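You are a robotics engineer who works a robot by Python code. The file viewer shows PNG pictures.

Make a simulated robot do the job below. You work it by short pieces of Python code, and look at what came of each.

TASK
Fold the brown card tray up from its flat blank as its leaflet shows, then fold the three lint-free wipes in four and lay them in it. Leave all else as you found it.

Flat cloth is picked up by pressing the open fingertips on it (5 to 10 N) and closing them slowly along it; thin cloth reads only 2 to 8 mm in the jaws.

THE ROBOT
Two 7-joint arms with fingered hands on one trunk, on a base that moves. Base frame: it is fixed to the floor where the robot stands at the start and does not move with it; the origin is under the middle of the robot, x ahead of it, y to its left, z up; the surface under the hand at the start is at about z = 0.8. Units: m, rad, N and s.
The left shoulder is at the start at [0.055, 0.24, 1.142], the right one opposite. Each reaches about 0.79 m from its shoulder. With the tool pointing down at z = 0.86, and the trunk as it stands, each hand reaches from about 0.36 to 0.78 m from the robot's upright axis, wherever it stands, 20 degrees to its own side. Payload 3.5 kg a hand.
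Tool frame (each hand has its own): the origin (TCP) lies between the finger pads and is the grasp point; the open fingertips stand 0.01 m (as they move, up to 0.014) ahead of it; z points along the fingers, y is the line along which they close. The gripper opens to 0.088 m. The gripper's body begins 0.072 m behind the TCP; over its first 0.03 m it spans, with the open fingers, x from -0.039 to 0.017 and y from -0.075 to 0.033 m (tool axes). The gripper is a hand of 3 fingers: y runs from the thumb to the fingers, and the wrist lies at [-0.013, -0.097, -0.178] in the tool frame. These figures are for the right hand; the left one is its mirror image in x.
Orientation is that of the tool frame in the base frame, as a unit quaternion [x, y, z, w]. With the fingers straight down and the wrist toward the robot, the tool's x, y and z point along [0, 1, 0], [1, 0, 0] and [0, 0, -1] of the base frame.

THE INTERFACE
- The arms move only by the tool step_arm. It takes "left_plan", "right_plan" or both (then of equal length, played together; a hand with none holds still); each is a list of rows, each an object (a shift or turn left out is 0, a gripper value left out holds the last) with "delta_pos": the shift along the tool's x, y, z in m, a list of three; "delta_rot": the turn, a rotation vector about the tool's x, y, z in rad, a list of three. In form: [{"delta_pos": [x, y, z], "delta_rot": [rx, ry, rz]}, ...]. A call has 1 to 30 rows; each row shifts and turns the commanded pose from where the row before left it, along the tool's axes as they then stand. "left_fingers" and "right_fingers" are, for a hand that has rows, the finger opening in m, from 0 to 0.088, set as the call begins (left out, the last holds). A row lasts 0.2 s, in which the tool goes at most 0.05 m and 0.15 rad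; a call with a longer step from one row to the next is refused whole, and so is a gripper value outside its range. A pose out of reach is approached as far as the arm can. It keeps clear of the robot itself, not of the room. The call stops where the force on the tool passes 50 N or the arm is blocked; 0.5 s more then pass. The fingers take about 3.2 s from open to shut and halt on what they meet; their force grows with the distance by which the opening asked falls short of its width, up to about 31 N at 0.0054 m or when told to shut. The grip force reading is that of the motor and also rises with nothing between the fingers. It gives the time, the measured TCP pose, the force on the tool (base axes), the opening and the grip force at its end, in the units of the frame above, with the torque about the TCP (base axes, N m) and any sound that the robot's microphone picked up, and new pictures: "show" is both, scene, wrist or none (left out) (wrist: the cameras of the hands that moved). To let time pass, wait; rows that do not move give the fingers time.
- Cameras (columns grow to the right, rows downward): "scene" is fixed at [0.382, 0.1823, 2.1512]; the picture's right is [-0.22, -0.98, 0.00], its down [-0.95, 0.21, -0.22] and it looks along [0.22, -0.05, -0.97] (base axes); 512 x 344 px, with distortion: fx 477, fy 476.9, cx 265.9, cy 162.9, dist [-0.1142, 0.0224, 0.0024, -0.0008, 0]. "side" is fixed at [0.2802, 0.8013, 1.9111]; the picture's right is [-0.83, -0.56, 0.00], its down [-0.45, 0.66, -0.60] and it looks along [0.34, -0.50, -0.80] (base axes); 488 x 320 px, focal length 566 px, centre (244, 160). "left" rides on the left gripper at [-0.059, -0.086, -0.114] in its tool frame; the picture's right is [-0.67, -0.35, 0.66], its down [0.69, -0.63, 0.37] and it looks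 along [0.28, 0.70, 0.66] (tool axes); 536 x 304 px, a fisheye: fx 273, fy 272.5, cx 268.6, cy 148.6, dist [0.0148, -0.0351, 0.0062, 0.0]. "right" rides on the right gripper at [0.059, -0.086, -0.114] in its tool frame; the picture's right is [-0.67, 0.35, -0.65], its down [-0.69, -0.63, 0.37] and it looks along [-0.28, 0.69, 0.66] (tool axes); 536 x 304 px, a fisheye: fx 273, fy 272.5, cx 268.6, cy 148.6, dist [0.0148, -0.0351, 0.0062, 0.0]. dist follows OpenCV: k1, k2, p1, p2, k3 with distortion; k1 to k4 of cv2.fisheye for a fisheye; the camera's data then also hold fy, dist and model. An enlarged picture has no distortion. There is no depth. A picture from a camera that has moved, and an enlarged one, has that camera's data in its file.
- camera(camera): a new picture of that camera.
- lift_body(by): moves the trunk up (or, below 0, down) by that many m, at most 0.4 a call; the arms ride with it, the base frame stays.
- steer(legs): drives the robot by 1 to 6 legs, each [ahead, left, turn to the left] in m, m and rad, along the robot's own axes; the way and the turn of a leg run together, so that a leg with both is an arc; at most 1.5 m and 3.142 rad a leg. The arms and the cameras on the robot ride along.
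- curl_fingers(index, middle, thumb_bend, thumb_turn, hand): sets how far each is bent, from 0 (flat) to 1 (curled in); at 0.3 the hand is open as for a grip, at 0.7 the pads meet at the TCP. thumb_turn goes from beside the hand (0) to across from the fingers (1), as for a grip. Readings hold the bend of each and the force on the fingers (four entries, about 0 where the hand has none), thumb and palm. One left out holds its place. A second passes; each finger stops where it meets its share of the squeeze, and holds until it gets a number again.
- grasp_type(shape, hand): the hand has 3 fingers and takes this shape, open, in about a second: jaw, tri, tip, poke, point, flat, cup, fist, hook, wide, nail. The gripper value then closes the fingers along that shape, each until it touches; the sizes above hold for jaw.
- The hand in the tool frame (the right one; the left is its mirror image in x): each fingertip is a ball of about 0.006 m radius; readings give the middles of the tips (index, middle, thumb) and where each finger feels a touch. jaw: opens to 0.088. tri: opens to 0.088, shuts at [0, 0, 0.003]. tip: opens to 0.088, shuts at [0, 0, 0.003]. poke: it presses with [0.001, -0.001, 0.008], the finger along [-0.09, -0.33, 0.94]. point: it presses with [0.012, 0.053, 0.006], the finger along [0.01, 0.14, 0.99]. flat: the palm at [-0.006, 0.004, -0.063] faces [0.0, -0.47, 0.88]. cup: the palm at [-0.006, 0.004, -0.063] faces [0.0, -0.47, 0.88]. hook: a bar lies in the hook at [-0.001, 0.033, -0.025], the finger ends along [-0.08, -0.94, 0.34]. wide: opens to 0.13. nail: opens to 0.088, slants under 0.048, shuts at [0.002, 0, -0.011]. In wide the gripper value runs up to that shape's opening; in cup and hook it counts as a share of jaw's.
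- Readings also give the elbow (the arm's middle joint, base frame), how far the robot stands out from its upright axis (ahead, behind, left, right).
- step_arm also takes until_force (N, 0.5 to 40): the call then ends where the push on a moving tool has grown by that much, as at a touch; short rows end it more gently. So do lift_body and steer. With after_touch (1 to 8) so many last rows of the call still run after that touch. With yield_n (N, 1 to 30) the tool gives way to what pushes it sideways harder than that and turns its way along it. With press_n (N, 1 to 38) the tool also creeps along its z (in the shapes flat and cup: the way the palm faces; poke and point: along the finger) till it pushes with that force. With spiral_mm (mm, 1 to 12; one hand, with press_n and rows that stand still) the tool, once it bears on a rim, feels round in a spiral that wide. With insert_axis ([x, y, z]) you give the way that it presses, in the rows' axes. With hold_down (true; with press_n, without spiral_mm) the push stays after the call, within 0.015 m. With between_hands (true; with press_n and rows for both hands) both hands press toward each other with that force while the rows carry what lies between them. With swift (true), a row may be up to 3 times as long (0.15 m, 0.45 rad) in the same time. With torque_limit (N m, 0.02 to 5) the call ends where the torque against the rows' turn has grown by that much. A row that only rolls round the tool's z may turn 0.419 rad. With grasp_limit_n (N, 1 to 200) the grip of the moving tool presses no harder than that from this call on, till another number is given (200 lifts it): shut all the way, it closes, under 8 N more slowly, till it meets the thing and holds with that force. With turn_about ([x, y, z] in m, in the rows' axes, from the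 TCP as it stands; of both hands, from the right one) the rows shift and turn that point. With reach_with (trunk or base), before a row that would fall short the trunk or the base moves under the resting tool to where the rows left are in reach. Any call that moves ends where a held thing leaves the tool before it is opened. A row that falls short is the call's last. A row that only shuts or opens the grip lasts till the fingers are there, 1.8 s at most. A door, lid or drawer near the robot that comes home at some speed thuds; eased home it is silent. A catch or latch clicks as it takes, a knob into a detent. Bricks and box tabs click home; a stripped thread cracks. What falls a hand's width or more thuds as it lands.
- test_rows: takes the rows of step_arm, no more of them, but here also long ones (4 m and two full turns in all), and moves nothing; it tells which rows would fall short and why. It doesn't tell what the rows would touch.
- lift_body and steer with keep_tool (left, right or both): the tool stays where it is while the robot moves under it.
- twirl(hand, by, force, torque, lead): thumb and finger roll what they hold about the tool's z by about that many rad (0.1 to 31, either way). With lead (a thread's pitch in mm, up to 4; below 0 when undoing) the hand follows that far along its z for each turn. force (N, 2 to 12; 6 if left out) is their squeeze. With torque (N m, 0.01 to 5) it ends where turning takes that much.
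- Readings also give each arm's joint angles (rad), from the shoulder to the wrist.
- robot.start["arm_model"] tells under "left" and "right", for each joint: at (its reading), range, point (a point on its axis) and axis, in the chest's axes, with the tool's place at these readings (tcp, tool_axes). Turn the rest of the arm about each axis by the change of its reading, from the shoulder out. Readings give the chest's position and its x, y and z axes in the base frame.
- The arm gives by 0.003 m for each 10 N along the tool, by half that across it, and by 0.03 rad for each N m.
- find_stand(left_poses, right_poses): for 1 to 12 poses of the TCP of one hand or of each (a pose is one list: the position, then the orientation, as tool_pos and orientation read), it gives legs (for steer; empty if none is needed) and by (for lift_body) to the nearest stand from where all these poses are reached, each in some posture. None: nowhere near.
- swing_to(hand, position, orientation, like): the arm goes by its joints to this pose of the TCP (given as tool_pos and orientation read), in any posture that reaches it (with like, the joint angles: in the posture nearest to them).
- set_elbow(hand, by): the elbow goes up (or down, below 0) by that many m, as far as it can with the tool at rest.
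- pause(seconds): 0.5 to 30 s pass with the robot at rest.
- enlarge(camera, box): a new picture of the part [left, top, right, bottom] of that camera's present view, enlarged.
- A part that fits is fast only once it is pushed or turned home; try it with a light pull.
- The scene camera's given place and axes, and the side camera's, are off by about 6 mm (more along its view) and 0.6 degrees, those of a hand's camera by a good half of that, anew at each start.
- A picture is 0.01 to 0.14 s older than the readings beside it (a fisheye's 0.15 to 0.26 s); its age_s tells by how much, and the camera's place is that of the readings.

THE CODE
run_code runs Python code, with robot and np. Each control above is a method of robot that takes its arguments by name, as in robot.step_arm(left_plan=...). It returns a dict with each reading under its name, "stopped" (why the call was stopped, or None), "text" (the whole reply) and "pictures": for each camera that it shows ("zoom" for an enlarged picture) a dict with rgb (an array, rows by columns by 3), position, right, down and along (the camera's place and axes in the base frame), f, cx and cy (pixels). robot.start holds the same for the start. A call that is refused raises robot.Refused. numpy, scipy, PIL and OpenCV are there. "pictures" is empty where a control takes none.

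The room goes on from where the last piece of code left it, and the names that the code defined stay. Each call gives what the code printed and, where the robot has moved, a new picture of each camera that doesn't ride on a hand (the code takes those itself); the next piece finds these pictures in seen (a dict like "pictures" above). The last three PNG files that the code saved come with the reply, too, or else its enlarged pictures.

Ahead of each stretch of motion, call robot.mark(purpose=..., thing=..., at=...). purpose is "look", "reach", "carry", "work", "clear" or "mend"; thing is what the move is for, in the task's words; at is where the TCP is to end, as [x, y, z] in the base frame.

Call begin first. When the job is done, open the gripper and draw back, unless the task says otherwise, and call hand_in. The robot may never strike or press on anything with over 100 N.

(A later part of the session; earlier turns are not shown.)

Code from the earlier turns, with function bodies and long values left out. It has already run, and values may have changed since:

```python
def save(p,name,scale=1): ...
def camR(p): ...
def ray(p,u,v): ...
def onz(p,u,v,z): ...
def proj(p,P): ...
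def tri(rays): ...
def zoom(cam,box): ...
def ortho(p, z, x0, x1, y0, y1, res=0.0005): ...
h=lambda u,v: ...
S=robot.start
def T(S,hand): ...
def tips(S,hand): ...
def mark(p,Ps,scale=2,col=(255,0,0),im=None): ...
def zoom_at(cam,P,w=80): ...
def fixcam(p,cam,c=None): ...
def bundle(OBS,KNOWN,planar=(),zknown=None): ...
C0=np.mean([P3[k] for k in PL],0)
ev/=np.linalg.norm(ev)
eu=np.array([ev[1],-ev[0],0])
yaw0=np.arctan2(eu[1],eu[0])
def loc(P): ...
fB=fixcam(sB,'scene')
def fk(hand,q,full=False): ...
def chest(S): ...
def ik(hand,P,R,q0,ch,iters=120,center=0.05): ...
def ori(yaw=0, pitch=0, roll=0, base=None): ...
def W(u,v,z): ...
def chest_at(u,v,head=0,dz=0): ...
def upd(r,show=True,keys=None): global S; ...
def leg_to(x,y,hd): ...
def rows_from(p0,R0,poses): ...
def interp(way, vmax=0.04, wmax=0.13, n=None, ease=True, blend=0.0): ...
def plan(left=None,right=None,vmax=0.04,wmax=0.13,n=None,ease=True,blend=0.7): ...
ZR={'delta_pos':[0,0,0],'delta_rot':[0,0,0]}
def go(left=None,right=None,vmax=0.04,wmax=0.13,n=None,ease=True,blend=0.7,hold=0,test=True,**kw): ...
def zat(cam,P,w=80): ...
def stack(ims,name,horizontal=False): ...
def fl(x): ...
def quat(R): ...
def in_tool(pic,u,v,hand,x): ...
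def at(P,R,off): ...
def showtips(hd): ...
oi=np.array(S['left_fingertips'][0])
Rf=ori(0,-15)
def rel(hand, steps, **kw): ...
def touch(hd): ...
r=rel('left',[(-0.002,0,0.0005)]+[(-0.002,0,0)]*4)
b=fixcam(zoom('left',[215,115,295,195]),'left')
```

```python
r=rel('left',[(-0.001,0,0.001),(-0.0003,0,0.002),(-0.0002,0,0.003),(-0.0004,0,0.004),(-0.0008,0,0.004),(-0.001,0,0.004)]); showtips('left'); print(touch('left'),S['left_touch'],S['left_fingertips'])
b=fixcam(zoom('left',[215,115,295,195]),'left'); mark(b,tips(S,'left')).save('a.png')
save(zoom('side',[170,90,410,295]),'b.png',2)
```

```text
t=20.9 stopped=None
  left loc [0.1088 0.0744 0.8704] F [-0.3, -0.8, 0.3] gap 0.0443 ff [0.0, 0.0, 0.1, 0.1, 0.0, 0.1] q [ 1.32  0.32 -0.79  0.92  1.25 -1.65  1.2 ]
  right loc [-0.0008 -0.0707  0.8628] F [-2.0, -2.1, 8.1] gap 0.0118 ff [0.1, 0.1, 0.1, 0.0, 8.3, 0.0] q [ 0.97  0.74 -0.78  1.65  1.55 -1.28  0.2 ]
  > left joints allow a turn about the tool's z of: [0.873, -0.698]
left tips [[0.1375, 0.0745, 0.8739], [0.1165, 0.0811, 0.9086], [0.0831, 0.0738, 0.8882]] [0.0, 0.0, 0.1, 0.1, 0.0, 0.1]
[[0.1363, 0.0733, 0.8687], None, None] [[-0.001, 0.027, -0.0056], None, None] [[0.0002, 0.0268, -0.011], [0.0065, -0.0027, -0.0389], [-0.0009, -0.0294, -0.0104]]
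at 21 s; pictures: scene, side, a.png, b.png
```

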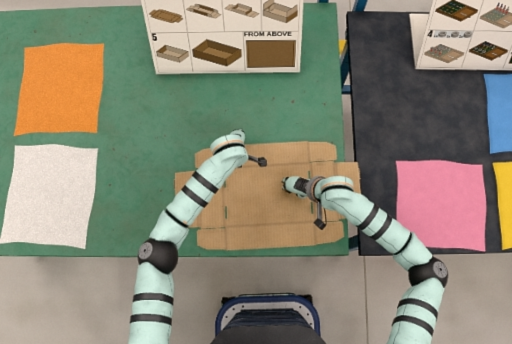

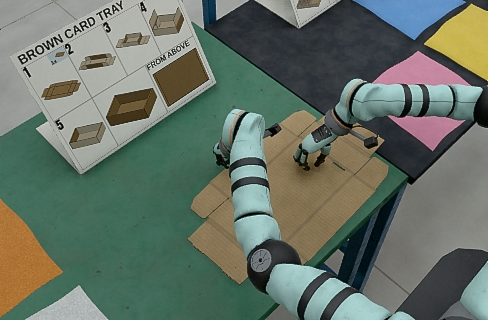

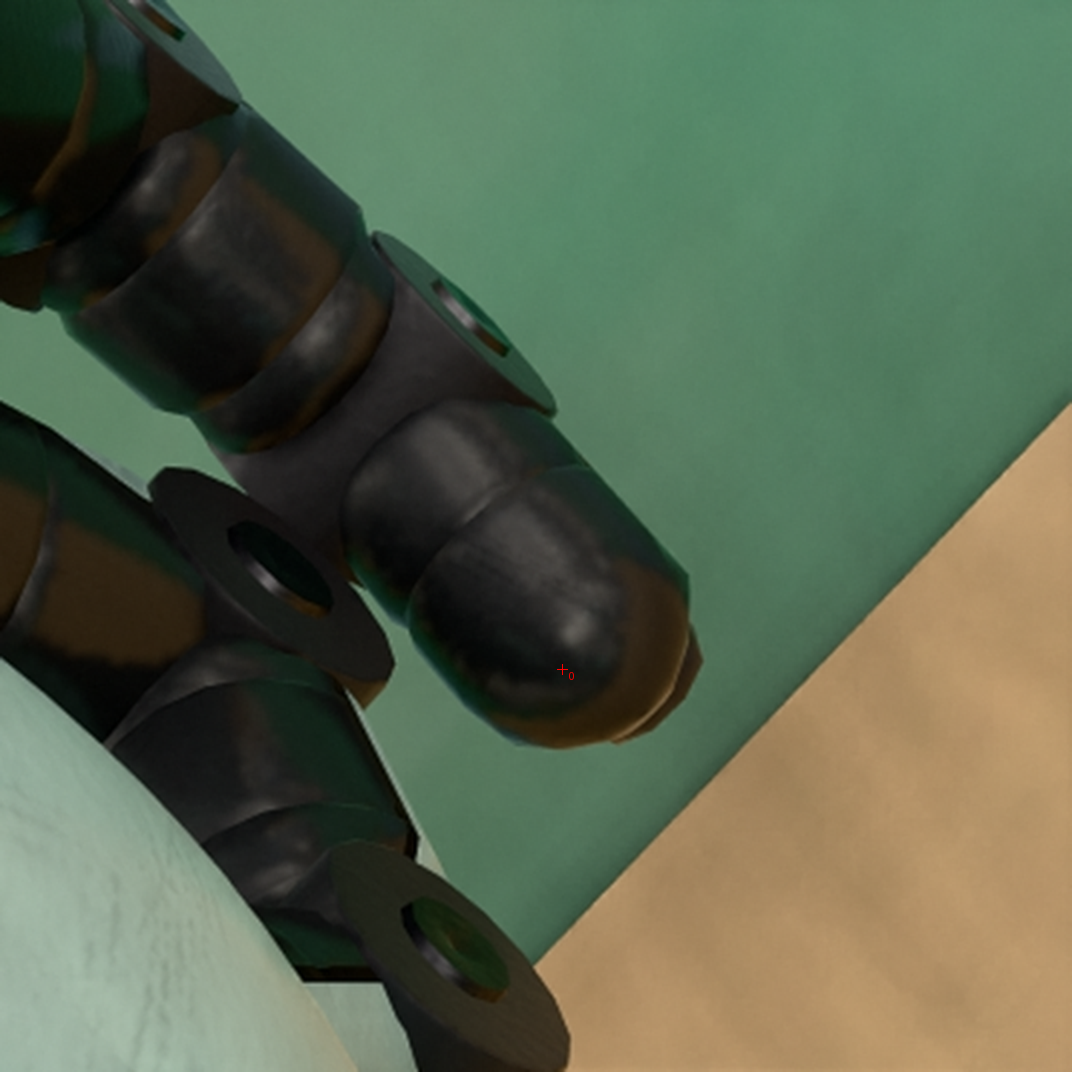

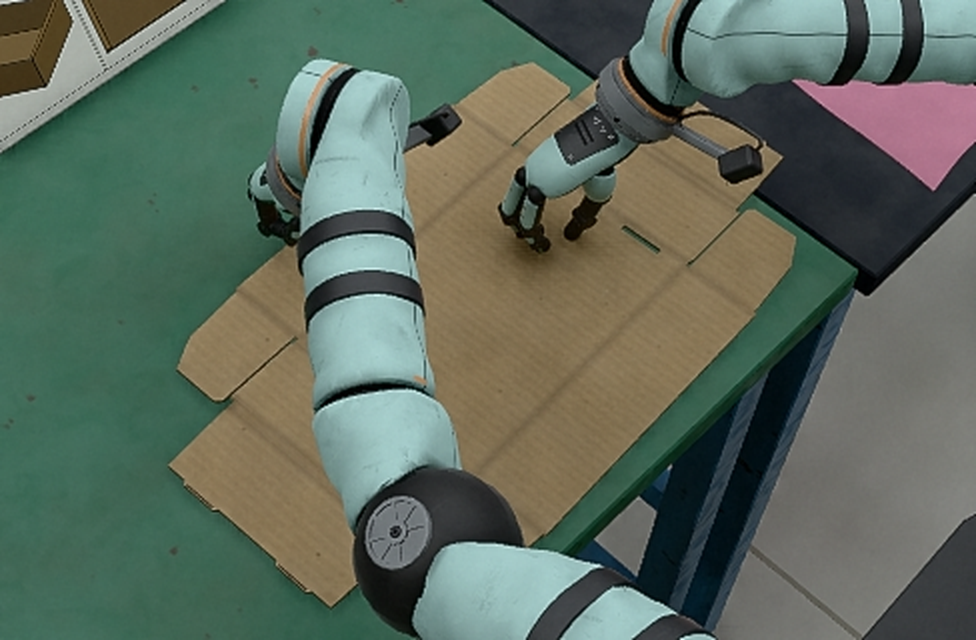

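```python
R1=robot.camera(camera='right')['pictures']['right']; L1=robot.camera(camera='left')['pictures']['left']
save(R1,'a.png',2); save(L1,'b.png',2)
r1=zoom('right',[110,150,290,304]); save(r1,'c.png',2)
```

```text
at 21 s; pictures: a.png, b.png, c.png
```

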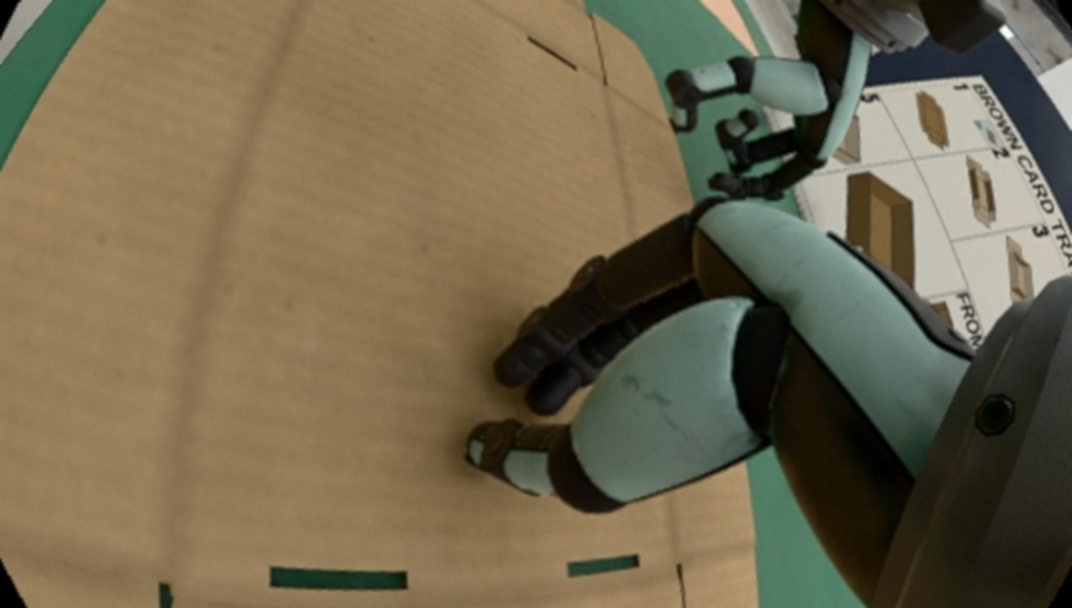

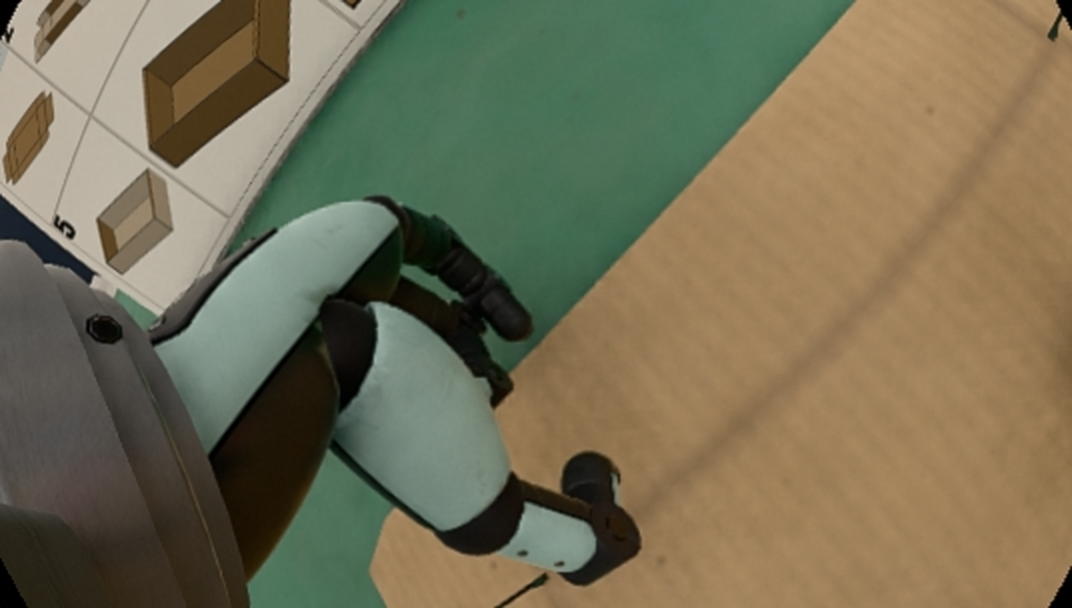

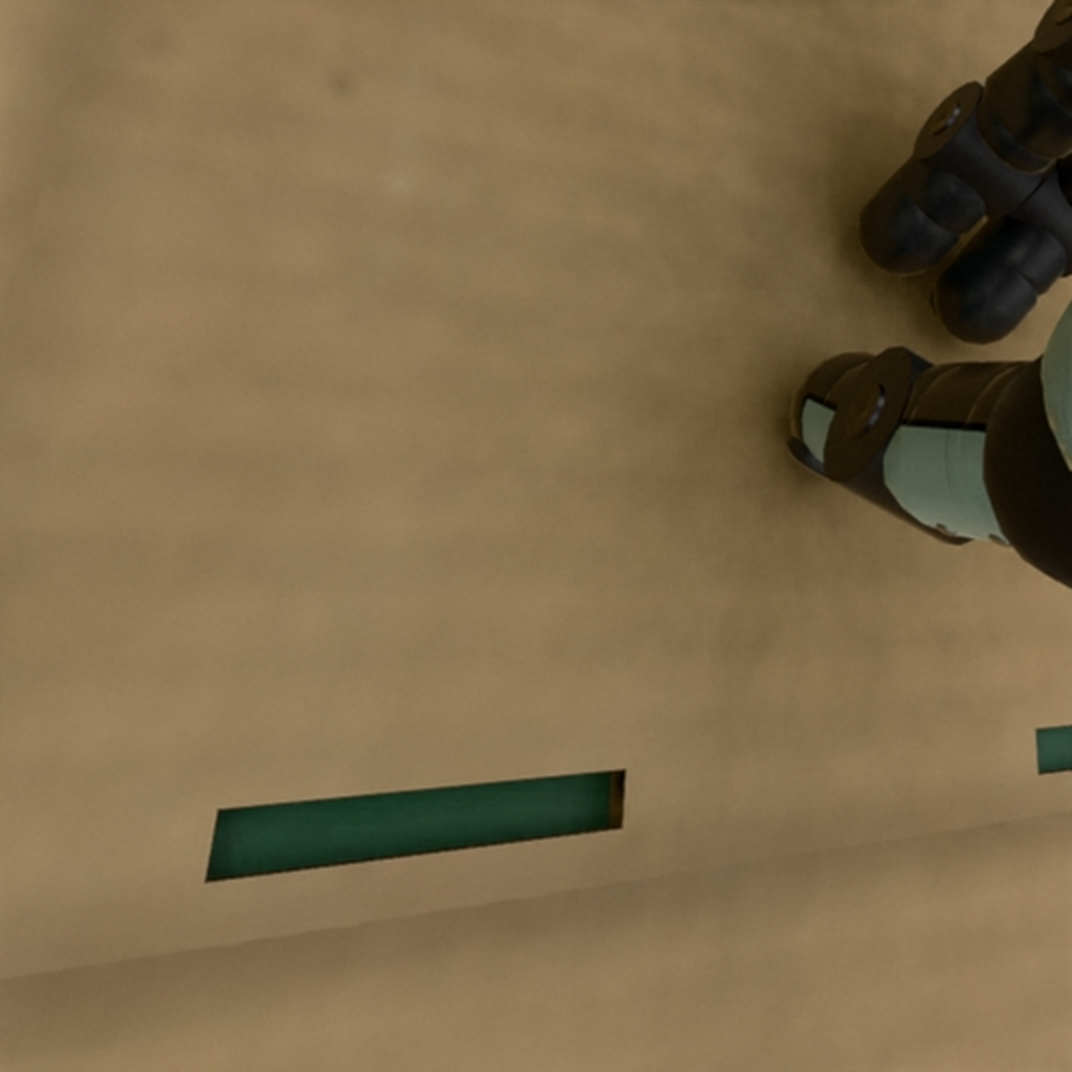

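```python
f1=fixcam(r1,'right'); print(loc(f1['position']))
A=onz(f1,*h(624,800),0.853); o,rr=ray(f1,*h(609,801)); 
t_=((A-o)@eu)/(rr@eu); print('thickness',A[2]-(o+t_*rr)[2], loc(A))
sA2=zoom('scene',[168,130,278,256]); sB2=zoom('scene',[260,130,370,256]); dA2=zoom('side',[170,90,410,295])
stack([mark(sA2,[[0,0,0]]),mark(sB2,[[0,0,0]])],'a.png')
save(zoom('right',[240,0,380,110]),'b.png',2)
```

```text
[-0.0924 -0.1131  0.9778]
thickness 0.0029753331740398625 [-0.0264 -0.1195  0.853 ]
at 21 s; pictures: a.png, b.png
```

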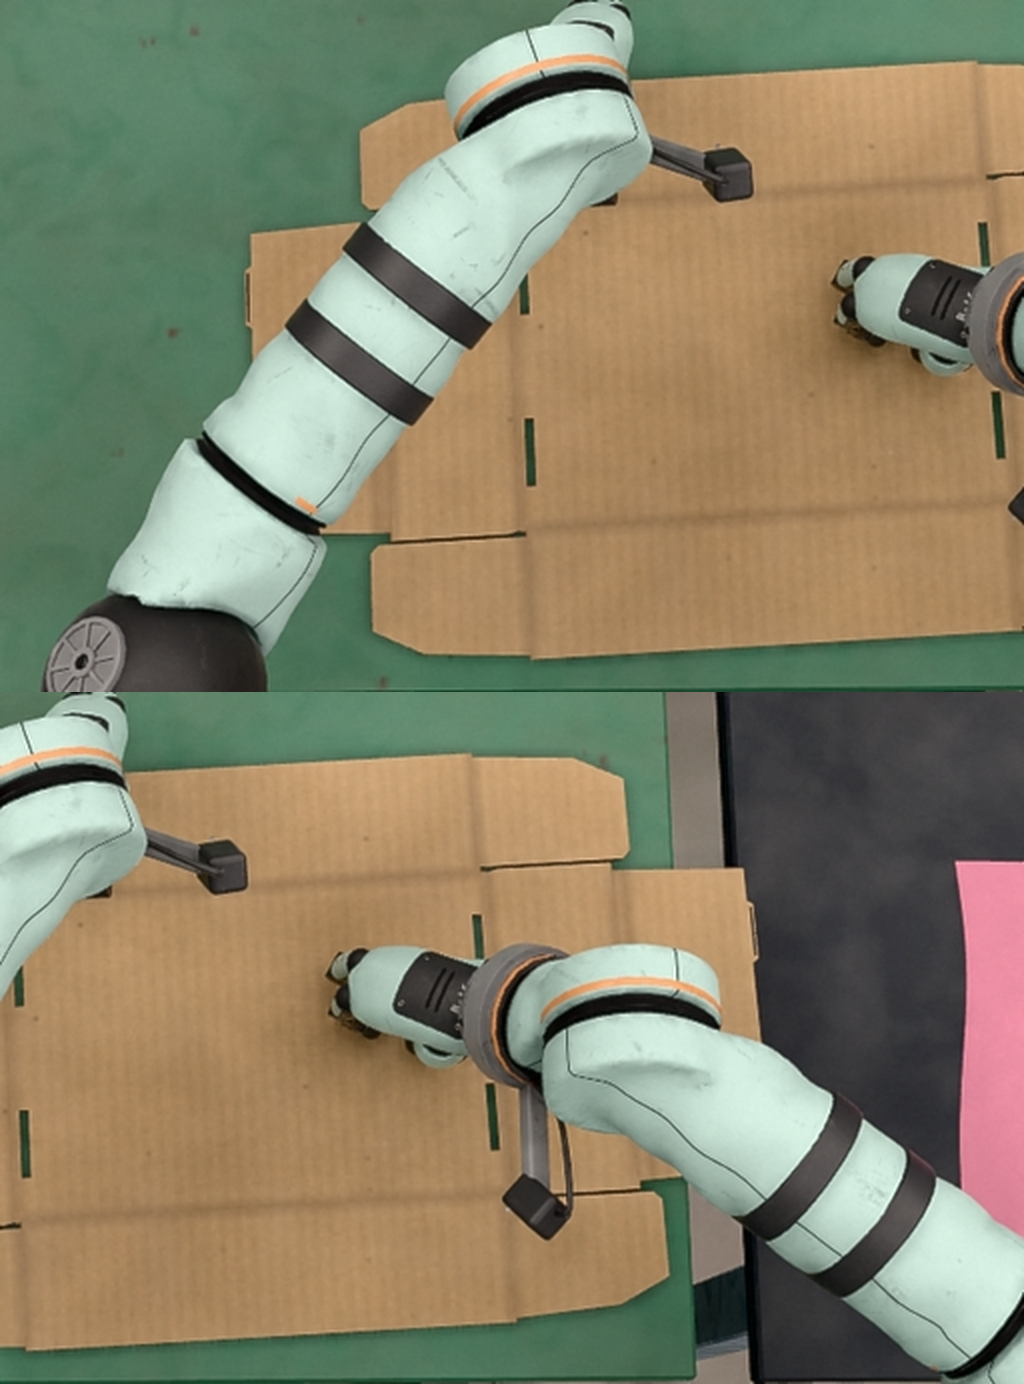

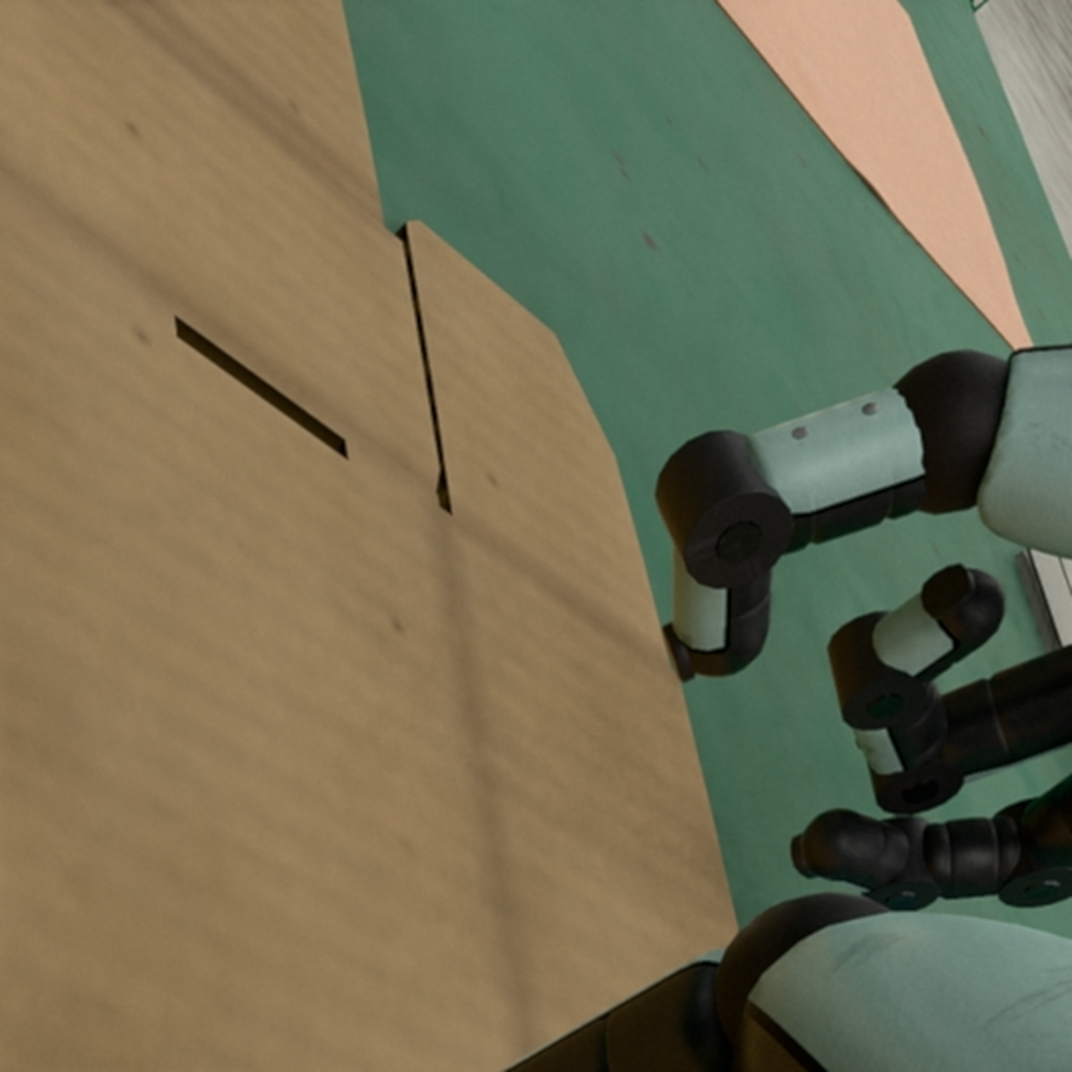

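```python
ZT=0.850; ZC=0.853; ZH=0.8515
Cb=C0.copy(); eub=eu.copy(); evb=ev.copy(); yawb=yaw0   # bench-fixed copy of the first frame
def set_frame(c,yaw):
    global C0,eu,ev,yaw0
    C0=np.array([c[0],c[1],ZC]); yaw0=yaw; eu=np.array([np.cos(yaw),np.sin(yaw),0]); ev=np.array([-np.sin(yaw),np.cos(yaw),0])
def fit2d(model,world):
    m=np.array(model,float); w=np.array(world)[:,:2]; mc=m.mean(0); wc=w.mean(0)
    a=m-mc;b_=w-wc; th=np.arctan2((a[:,0]*b_[:,1]-a[:,1]*b_[:,0]).sum(),(a*b_).sum())
    R2=np.array([[np.cos(th),-np.sin(th)],[np.sin(th),np.cos(th)]]); c=wc-R2@mc
    return c,th,np.abs(m@R2.T+c-w).max()
fA2=fixcam(sA2,'scene'); fB2=fixcam(sB2,'scene')
c,th,e=fit2d([(-0.0433,0.117),(-0.145,0.1205),(0.145,-0.1205),(-0.0433,-0.117),(0.0757,0.2545),(0.0757,-0.2545)],
 [onz(fA2,*h(530.5,452),ZC),onz(fA2,*h(531,660),ZC),onz(fA2,*h(976,61),ZC),onz(fA2,*h(998.5,425),ZC),onz(fA2,*h(250,233),ZC),onz(fB2,*h(743,868-692),ZC)])
print(loc([*c,0]),np.degrees(th-yaw0),e); set_frame(c,th)
print('slot by right cam',loc(onz(f1,*h(418,822),ZC)))
fL=fixcam(L1,'left'); print('edge by left cam',loc(onz(fL,*h(855,0),ZC)),loc(onz(fL,*h(600,281),ZC)), 'crease',loc(onz(fL,*h(800,368),ZC)))
robot.mark(purpose='mend',thing='hold the floor of the card tray harder',at=S['right_tool_pos'])
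r=upd(robot.step_arm(right_plan=[ZR]*5,press_n=16,hold_down=True)); showtips('right')
oi=np.array([0,0.0278,-0.011]); Rf=ori(0,-15)
robot.mark(purpose='mend',thing='edge of the far long wall',at=fl(at(W(0.149,0.03,0.856),Rf,oi)[0]))
r=go(left=[at(W(0.155,0.045,0.868),Rf,oi),at(W(0.156,0.03,0.8565),Rf,oi)],vmax=0.012); showtips('left')
```

```text
[-0.0035 -0.0002  0.    ] 1.6400450695276931 0.000926697699637935
slot by right cam [-0.0455 -0.1185  0.853 ]
edge by left cam [ 0.1462 -0.0873  0.853 ] [0.1449 0.0447 0.853 ] crease [0.0812 0.0183 0.853 ]
t=22.4 stopped=None
  left loc [0.1135 0.0716 0.8707] F [-0.1, -0.8, 0.4] gap 0.0443 ff [0.0, 0.1, 0.0, 0.0, 0.1, 0.0] q [ 1.32  0.32 -0.79  0.92  1.25 -1.64  1.2 ]
  right loc [ 0.0006 -0.0701  0.8629] F [-4.0, -3.1, 17.6] gap 0.0107 ff [1.2, 0.7, 0.0, 0.0, 16.4, 0.0] q [ 0.97  0.74 -0.78  1.65  1.54 -1.28  0.2 ]
  > right joints allow a turn about the tool's z of: [1.92, -2.094]
right tips [[0.0022, -0.0583, 0.8593], [0.015, -0.0651, 0.8596], [-0.0061, -0.0813, 0.8605]] [1.2, 0.7, 0.0, 0.0, 16.4, 0.0]
t=24.7 stopped=None
  left loc [0.1277 0.0301 0.8525] F [-0.6, 0.2, 3.5] gap 0.0439 ff [2.0, 0.0, 0.0, 0.1, 0.0, 0.1] q [ 1.44  0.12 -0.82  0.52  1.17 -1.45  1.08]
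  right loc [ 0.0004 -0.0695  0.8629] F [-4.1, -0.9, 15.6] gap 0.0108 ff [5.3, 0.1, 0.1, 0.1, 11.7, 0.0] q [ 0.97  0.74 -0.78  1.64  1.55 -1.27  0.2 ]
  > left joints allow a turn about the tool's z of: [0.524, -0.175]
left tips [[0.1563, 0.0297, 0.856], [0.1351, 0.0366, 0.8908], [0.1019, 0.0294, 0.8701]] [2.0, 0.0, 0.0, 0.1, 0.0, 0.1]
at 25 s; pictures: scene, side
```

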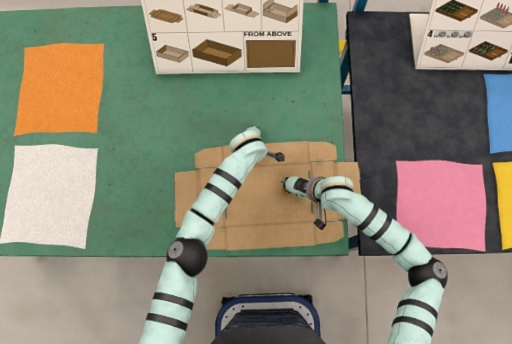

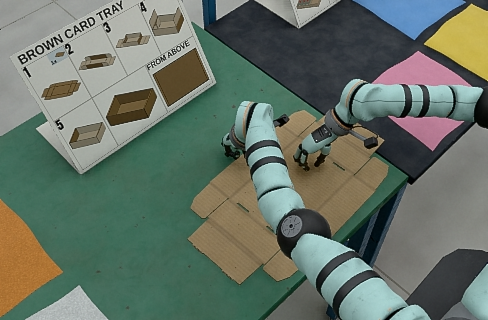

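```python
robot.mark(purpose='work',thing='fold up the far long wall',at=fl(W(0.03,0.03,0.905)))
r=rel('left',[(-0.003,0,0.0005),(-0.003,0,0),(-0.003,0,0),(-0.002,0,0),(-0.001,0,0)]); showtips('left'); print(touch('left'),S['left_touch'],S['left_fingertips'])
b=fixcam(zoom('left',[215,115,295,195]),'left'); mark(b,tips(S,'left')).save('a.png')
def blank_check():
    f=fixcam(zoom('scene',[168,130,370,256]),'scene')
    mark(f,[W(su*a,sv*b_,ZC) for su in(1,-1) for sv in (1,-1) for a,b_ in[(0.0433,0.117),(0.0757,0.2545),(0.083,0.121)]]).save('b.png')
blank_check()
```

```text
t=26.2 stopped=None
  left loc [0.116  0.0305 0.8535] F [1.2, -0.1, 3.1] gap 0.0454 ff [3.8, 0.0, 0.1, 0.0, 0.0, 0.0] q [ 1.38  0.18 -0.82  0.71  1.18 -1.54  1.19]
  right loc [ 0.0007 -0.0695  0.8624] F [-4.2, -0.9, 15.5] gap 0.0144 ff [7.1, 0.8, 0.1, 0.0, 8.3, 0.0] q [ 0.97  0.74 -0.78  1.65  1.54 -1.27  0.2 ]
  > left joints allow a turn about the tool's z of: [0.873, -0.349]
left tips [[0.1473, 0.0311, 0.8566], [0.1234, 0.037, 0.8918], [0.0903, 0.0298, 0.871]] [3.8, 0.0, 0.1, 0.0, 0.0, 0.0]
[[0.1431, 0.0281, 0.8513], None, None] [[-0.0023, 0.0267, -0.0048], None, None] [[0.0007, 0.0294, -0.0109], [0.0065, -0.0027, -0.0389], [-0.0009, -0.0294, -0.0104]]
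at 26 s; pictures: scene, side, a.png, b.png
```

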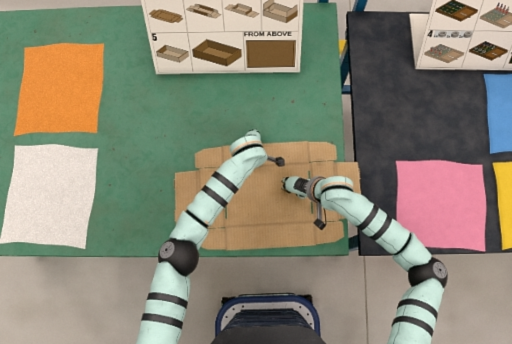

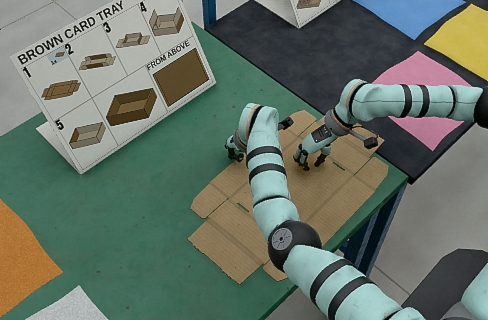

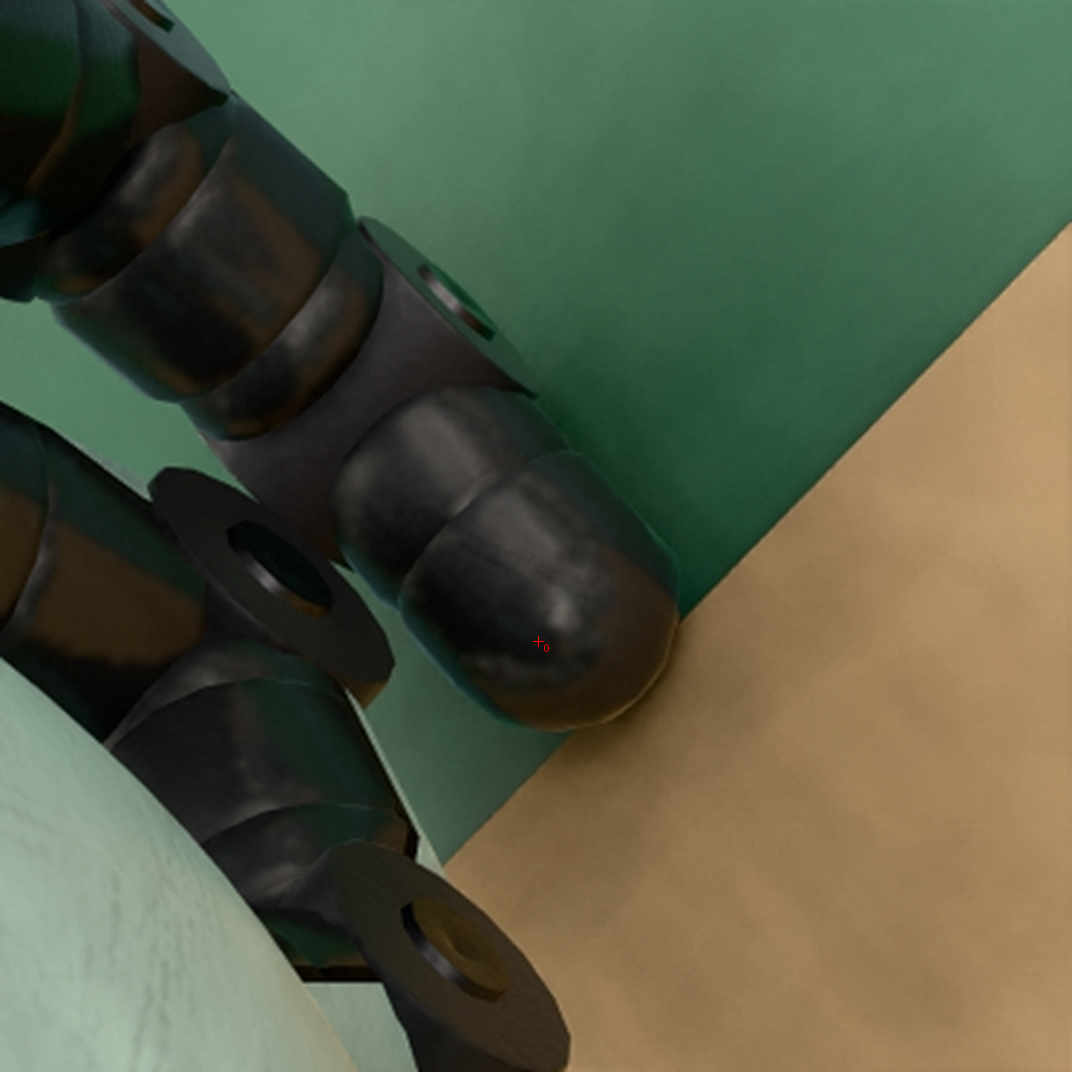

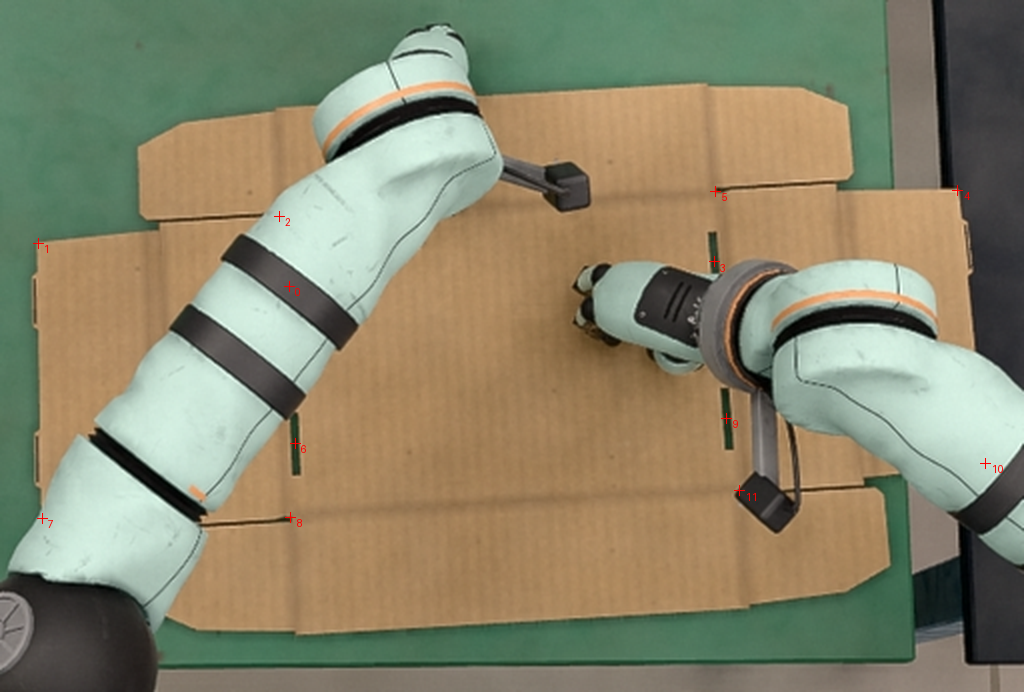

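```python
r=rel('left',[(-0.0015,0,0.0003),(-0.0015,0,0.0004)]); showtips('left'); print(touch('left'),S['left_touch'],S['left_fingertips'])
r=rel('left',[(-0.0005,0,0.002),(-0.0002,0,0.003),(-0.0004,0,0.004),(-0.0008,0,0.004),(-0.001,0,0.004)]); showtips('left'); print(touch('left'),S['left_touch'],S['left_fingertips'])
b=fixcam(zoom('left',[215,115,295,195]),'left'); mark(b,tips(S,'left')).save('a.png')
blank_check()
```

```text
t=27.1 stopped=None
  left loc [0.1138 0.0307 0.854 ] F [4.7, -0.3, 3.2] gap 0.0463 ff [7.7, 0.0, 0.0, 0.1, 0.0, 0.0] q [ 1.37  0.19 -0.82  0.75  1.18 -1.56  1.21]
  right loc [ 0.0008 -0.0695  0.8629] F [-4.5, -1.2, 16.7] gap 0.011 ff [8.2, 0.0, 0.1, 0.0, 9.6, 0.0] q [ 0.97  0.74 -0.78  1.65  1.55 -1.27  0.2 ]
  > left joints allow a turn about the tool's z of: [0.873, -0.349]
left tips [[0.1467, 0.0303, 0.8571], [0.1212, 0.0372, 0.8923], [0.088, 0.0299, 0.8716]] [7.7, 0.0, 0.0, 0.1, 0.0, 0.0]
[[0.1421, 0.0314, 0.8514], None, None] [[0.0009, 0.028, -0.0047], None, None] [[-0.0002, 0.031, -0.0114], [0.0065, -0.0027, -0.0389], [-0.0009, -0.0294, -0.0104]]
t=28.6 stopped=None
  left loc [0.1097 0.0307 0.8703] F [-1.1, 0.8, 0.2] gap 0.0434 ff [0.0, 0.0, 0.0, 0.0, 0.0, 0.0] q [ 1.37  0.21 -0.8   0.81  1.2  -1.63  1.26]
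  right loc [ 0.0005 -0.07    0.8625] F [-4.8, -0.8, 15.1] gap 0.0139 ff [6.5, 0.2, 0.0, 0.1, 8.7, 0.0] q [ 0.97  0.74 -0.78  1.65  1.55 -1.27  0.2 ]
  > left joints allow a turn about the tool's z of: [0.873, -0.524]
left tips [[0.1385, 0.0306, 0.8736], [0.1171, 0.0371, 0.9086], [0.084, 0.0299, 0.8879]] [0.0, 0.0, 0.0, 0.0, 0.0, 0.0]
[[0.138, 0.0316, 0.8677], None, None] [[0.0009, 0.028, -0.0047], None, None] [[-0.0001, 0.027, -0.0106], [0.0065, -0.0027, -0.0389], [-0.0009, -0.0294, -0.0104]]
at 29 s; pictures: scene, side, a.png, b.png
```

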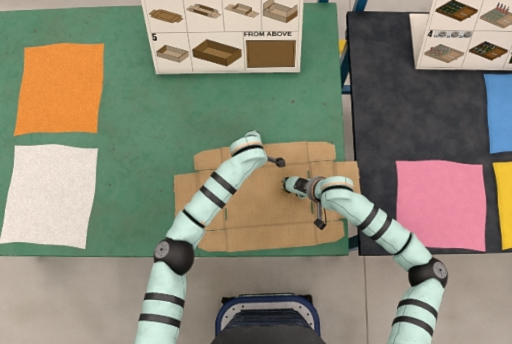

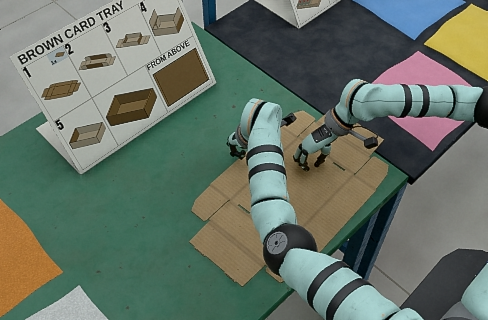

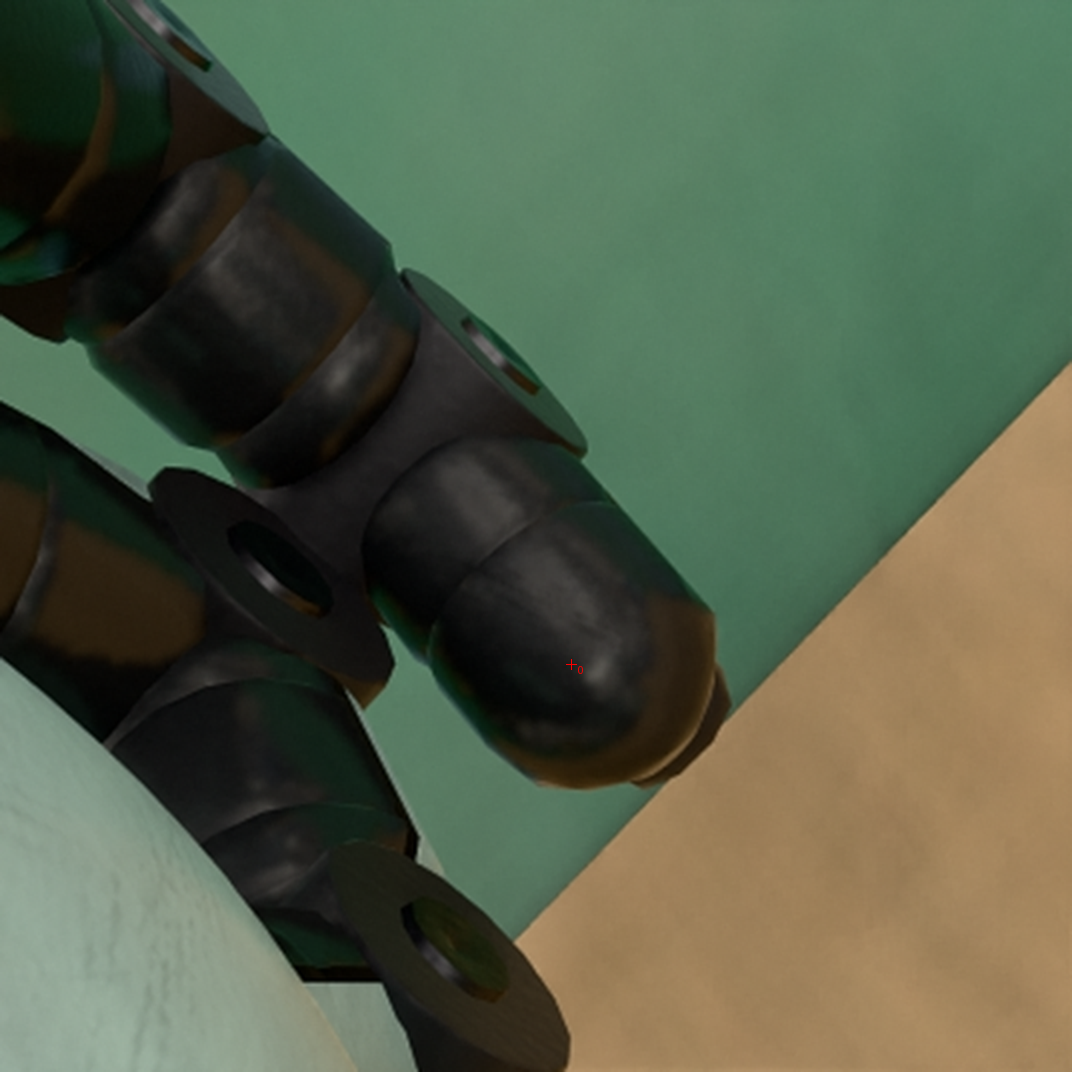

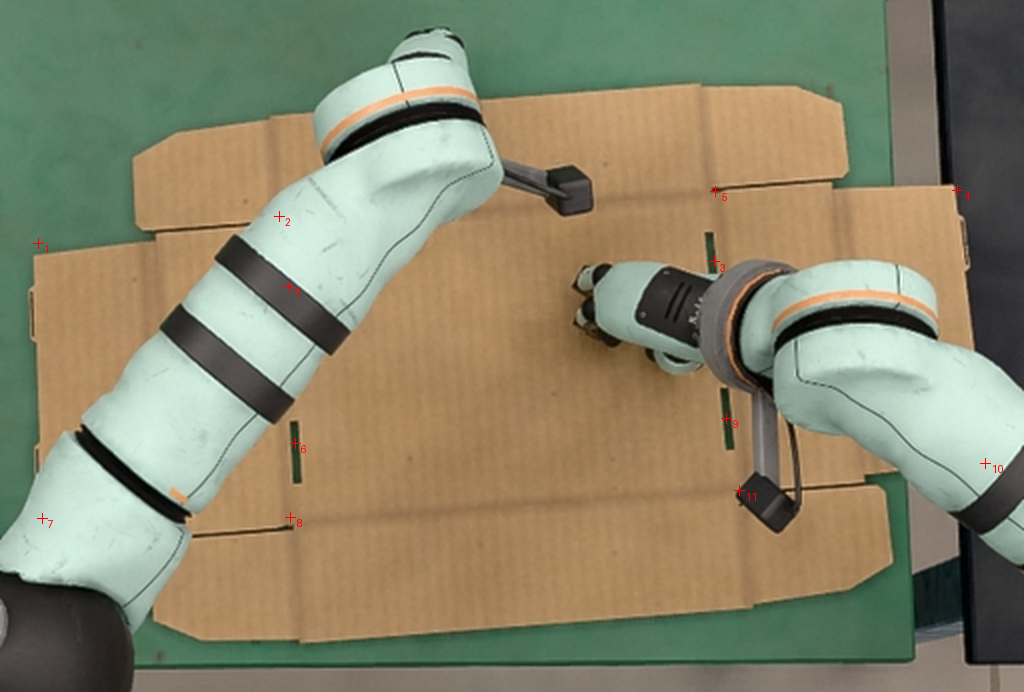

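```python
fb=fixcam(zoom('scene',[168,130,370,256]),'scene')
c,th,e=fit2d([(-0.0433,0.117),(-0.145,0.1205),(0.145,-0.1205),(-0.0433,-0.117),(0.0757,0.2545),(0.0757,-0.2545),(0.145,0.1205),(-0.145,-0.1205)],
 [onz(fb,*h(u,v),ZC) for u,v in [(296.5,452),(301,643),(700,83),(727,418),(33,255),(954,184),(270,116),(753,608)]])
print(loc([*c,0]),np.degrees(th-yaw0),e); set_frame(c,th)
yawT=yawb-np.radians(1.45); tu=np.array([np.cos(yawT),np.sin(yawT),0]); tv=np.array([-np.sin(yawT),np.cos(yawT),0])
corner=onz(fB,*h(696,685),ZT); print(corner,np.degrees(yaw0-yawT))
def TB(a,b_,z): return np.array([*(corner+a*tu+b_*tv)[:2],z])
def tloc(P): d=np.array(P)-corner; return np.array([d@tu,d@tv,P[2]])
Cgoal=TB(0.064,0.076,ZC); shift=Cgoal-C0; print('shift',shift@eu,shift@ev)
bgoal=Cgoal-0.53*eu; x0,y0,h0=S['robot x, y, heading']; bs=np.array([bgoal[0]-x0,bgoal[1]-y0,0]); print('base shift',bs@eu,bs@ev)
robot.mark(purpose='clear',thing='card tray blank',at=fl(W(0.11,0.165,0.93)))
r=go(left=[(W(0.11,0.05,0.90),ori(-10,-12)),(W(0,0.04,0.93)-bs,ori(-70,0))],right=[(W(0,-0.075,0.90),ori(60,0)),(W(0.12,-0.125,0.95),ori(10,0))],left_fingers=0.088,right_fingers=0.06,blend=1.5)
robot.mark(purpose='reach',thing='floor of the card tray blank',at=fl(W(0,0.04,0.863)))
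r=upd(robot.steer(legs=[leg_to(bgoal[0],bgoal[1],yaw0)])); print(S['robot x, y, heading'],bgoal,yaw0)
r=upd(robot.grasp_type(shape='jaw',hand='left'),False); print(S['left_fingertips'])
```

```text
[-0.0021  0.0006  0.    ] 1.1444726062280497 0.0008324415000769969
[ 0.3819 -0.0337  0.85  ] 4.234517675755743
shift -0.10958926371788044 -0.13290263971705685
base shift -0.11286203324351009 -0.1717123587112228
t=31.3 stopped=None
  left loc [0.1136 0.2127 0.93  ] F [-0.8, -0.4, -0.7] gap 0.088 ff [0.0, 0.1, 0.1, 0.0, 0.1, 0.1] q [ 1.14  0.69 -0.46  1.07  1.92 -1.68 -0.32]
  right loc [ 0.1212 -0.1251  0.9422] F [-0.2, 0.4, -1.7] gap 0.0574 ff [0.1, 0.1, 0.0, 0.1, 0.0, 0.0] q [ 1.25  0.7  -0.81  1.37  1.29 -1.47  1.02]
  > left joints allow a turn about the tool's z of: [0.524, -2.967]
  > right joints allow a turn about the tool's z of: [1.571, -1.222]
t=33.5 stopped=None
  left loc [-0.0096  0.0679  0.9291] F [-0.9, -0.3, 1.5] gap 0.088 ff [0.1, 0.1, 0.1, 0.1, 0.0, 0.0] q [ 1.14  0.69 -0.46  1.07  1.92 -1.68 -0.32]
  right loc [ 0.0144 -0.269   0.9417] F [-0.5, -0.6, -1.1] gap 0.0574 ff [0.0, 0.1, 0.0, 0.1, 0.0, 0.0] q [ 1.25  0.7  -0.81  1.37  1.29 -1.46  1.02]
[-0.0661, 0.1002, -0.139] [-0.0645  0.0999  0.853 ] -0.13756582206681636
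[[-0.0047, 0.0491, 0.0027], [0.0091, 0.0443, 0.004], [-0.0004, -0.0498, 0.001]]
at 34 s; pictures: scene, side, 087_zoom.png
```

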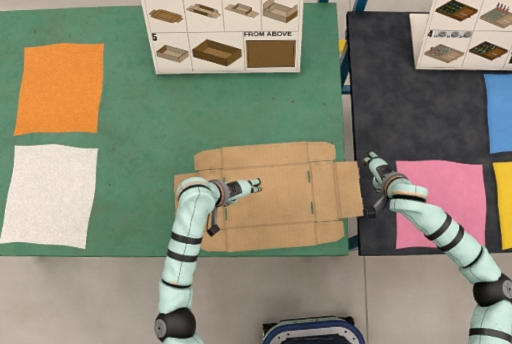

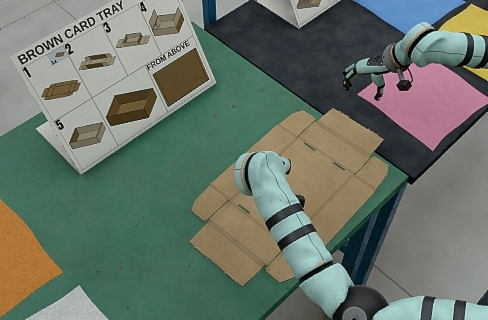

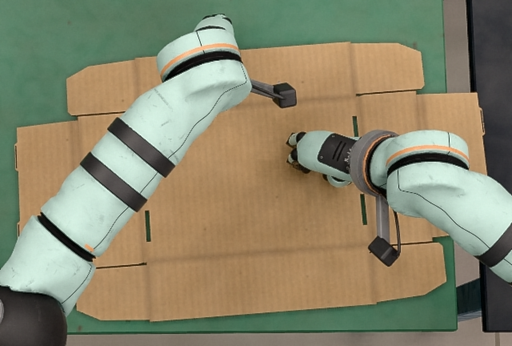

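```python
r=go(left=[(W(0,0.045,0.866),ori(-70,0))],vmax=0.03)
robot.mark(purpose='carry',thing='card tray blank, to overhang the bench corner',at=fl(W(0,0.045,0.861)+shift))
r=upd(robot.step_arm(left_plan=[{'delta_pos':[0,0,0.003]}]+[ZR]*3,press_n=9)); showtips('left')
p,R=T(S,'left'); 
pl=plan(left=[(p+shift,R)],vmax=0.016)
print(len(pl['left_plan']),robot.test_rows(**pl)['text'])
r=upd(robot.step_arm(**pl,press_n=9,hold_down=True)); showtips('left')
fb=fixcam(zoom('scene',[205,165,425,310]),'scene'); save(fb,'a.png',2)
```

```text
t=36.4 stopped=None
  left loc [-0.0007  0.0433  0.8673] F [0.1, -0.2, 1.4] gap 0.0864 ff [0.0, 0.0, 0.0, 0.1, 0.0, 0.0] q [ 1.12  0.56 -0.47  0.9   1.82 -1.57 -0.51]
  right loc [ 0.0145 -0.2688  0.9419] F [0.1, -0.1, 0.0] gap 0.0574 ff [0.0, 0.0, 0.0, 0.0, 0.1, 0.0] q [ 1.25  0.7  -0.81  1.38  1.29 -1.47  1.03]
  > left joints allow a turn about the tool's z of: [0.349, -2.793]
t=37.7 stopped=None
  left loc [-0.0007  0.0435  0.862 ] F [-1.4, 0.5, 6.6] gap 0.0862 ff [0.0, 5.2, 0.0, 0.0, 0.1, 0.0] q [ 1.12  0.55 -0.47  0.89  1.82 -1.56 -0.54]
  right loc [ 0.0139 -0.2688  0.9422] F [0.0, 0.1, -0.4] gap 0.0574 ff [0.1, 0.0, 0.1, 0.0, 0.0, 0.1] q [ 1.25  0.7  -0.81  1.37  1.29 -1.46  1.02]
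  > left joints allow a turn about the tool's z of: [0.349, -2.793]
left tips [[0.0119, -0.0053, 0.8606], [0.0245, 0.0001, 0.8587], [-0.0182, 0.0901, 0.8607]] [0.0, 5.2, 0.0, 0.0, 0.1, 0.0]
12 every row is in reach
left fingertips at the last pose, as now bent (base frame): [[0.471, 0.021, 0.856], [0.484, 0.024, 0.855], [0.455, 0.12, 0.857]]
t=40.5 stopped=None
  left loc [-0.11   -0.0887  0.8616] F [1.9, 2.9, 9.2] gap 0.0811 ff [0.1, 8.1, 0.1, 0.0, 0.2, 0.1] q [ 0.94  0.54 -0.64  1.57  1.56 -1.46  0.04]
  right loc [ 0.014  -0.2686  0.9422] F [0.4, 0.4, -0.3] gap 0.0574 ff [0.0, 0.0, 0.1, 0.0, 0.1, 0.0] q [ 1.25  0.7  -0.81  1.37  1.29 -1.46  1.02]
  > left joints allow a turn about the tool's z of: [1.571, -2.269]
left tips [[-0.0971, -0.1374, 0.8606], [-0.0841, -0.1306, 0.8594], [-0.1277, -0.0422, 0.8599]] [0.1, 8.1, 0.1, 0.0, 0.2, 0.1]
at 41 s; pictures: scene, side, a.png
```

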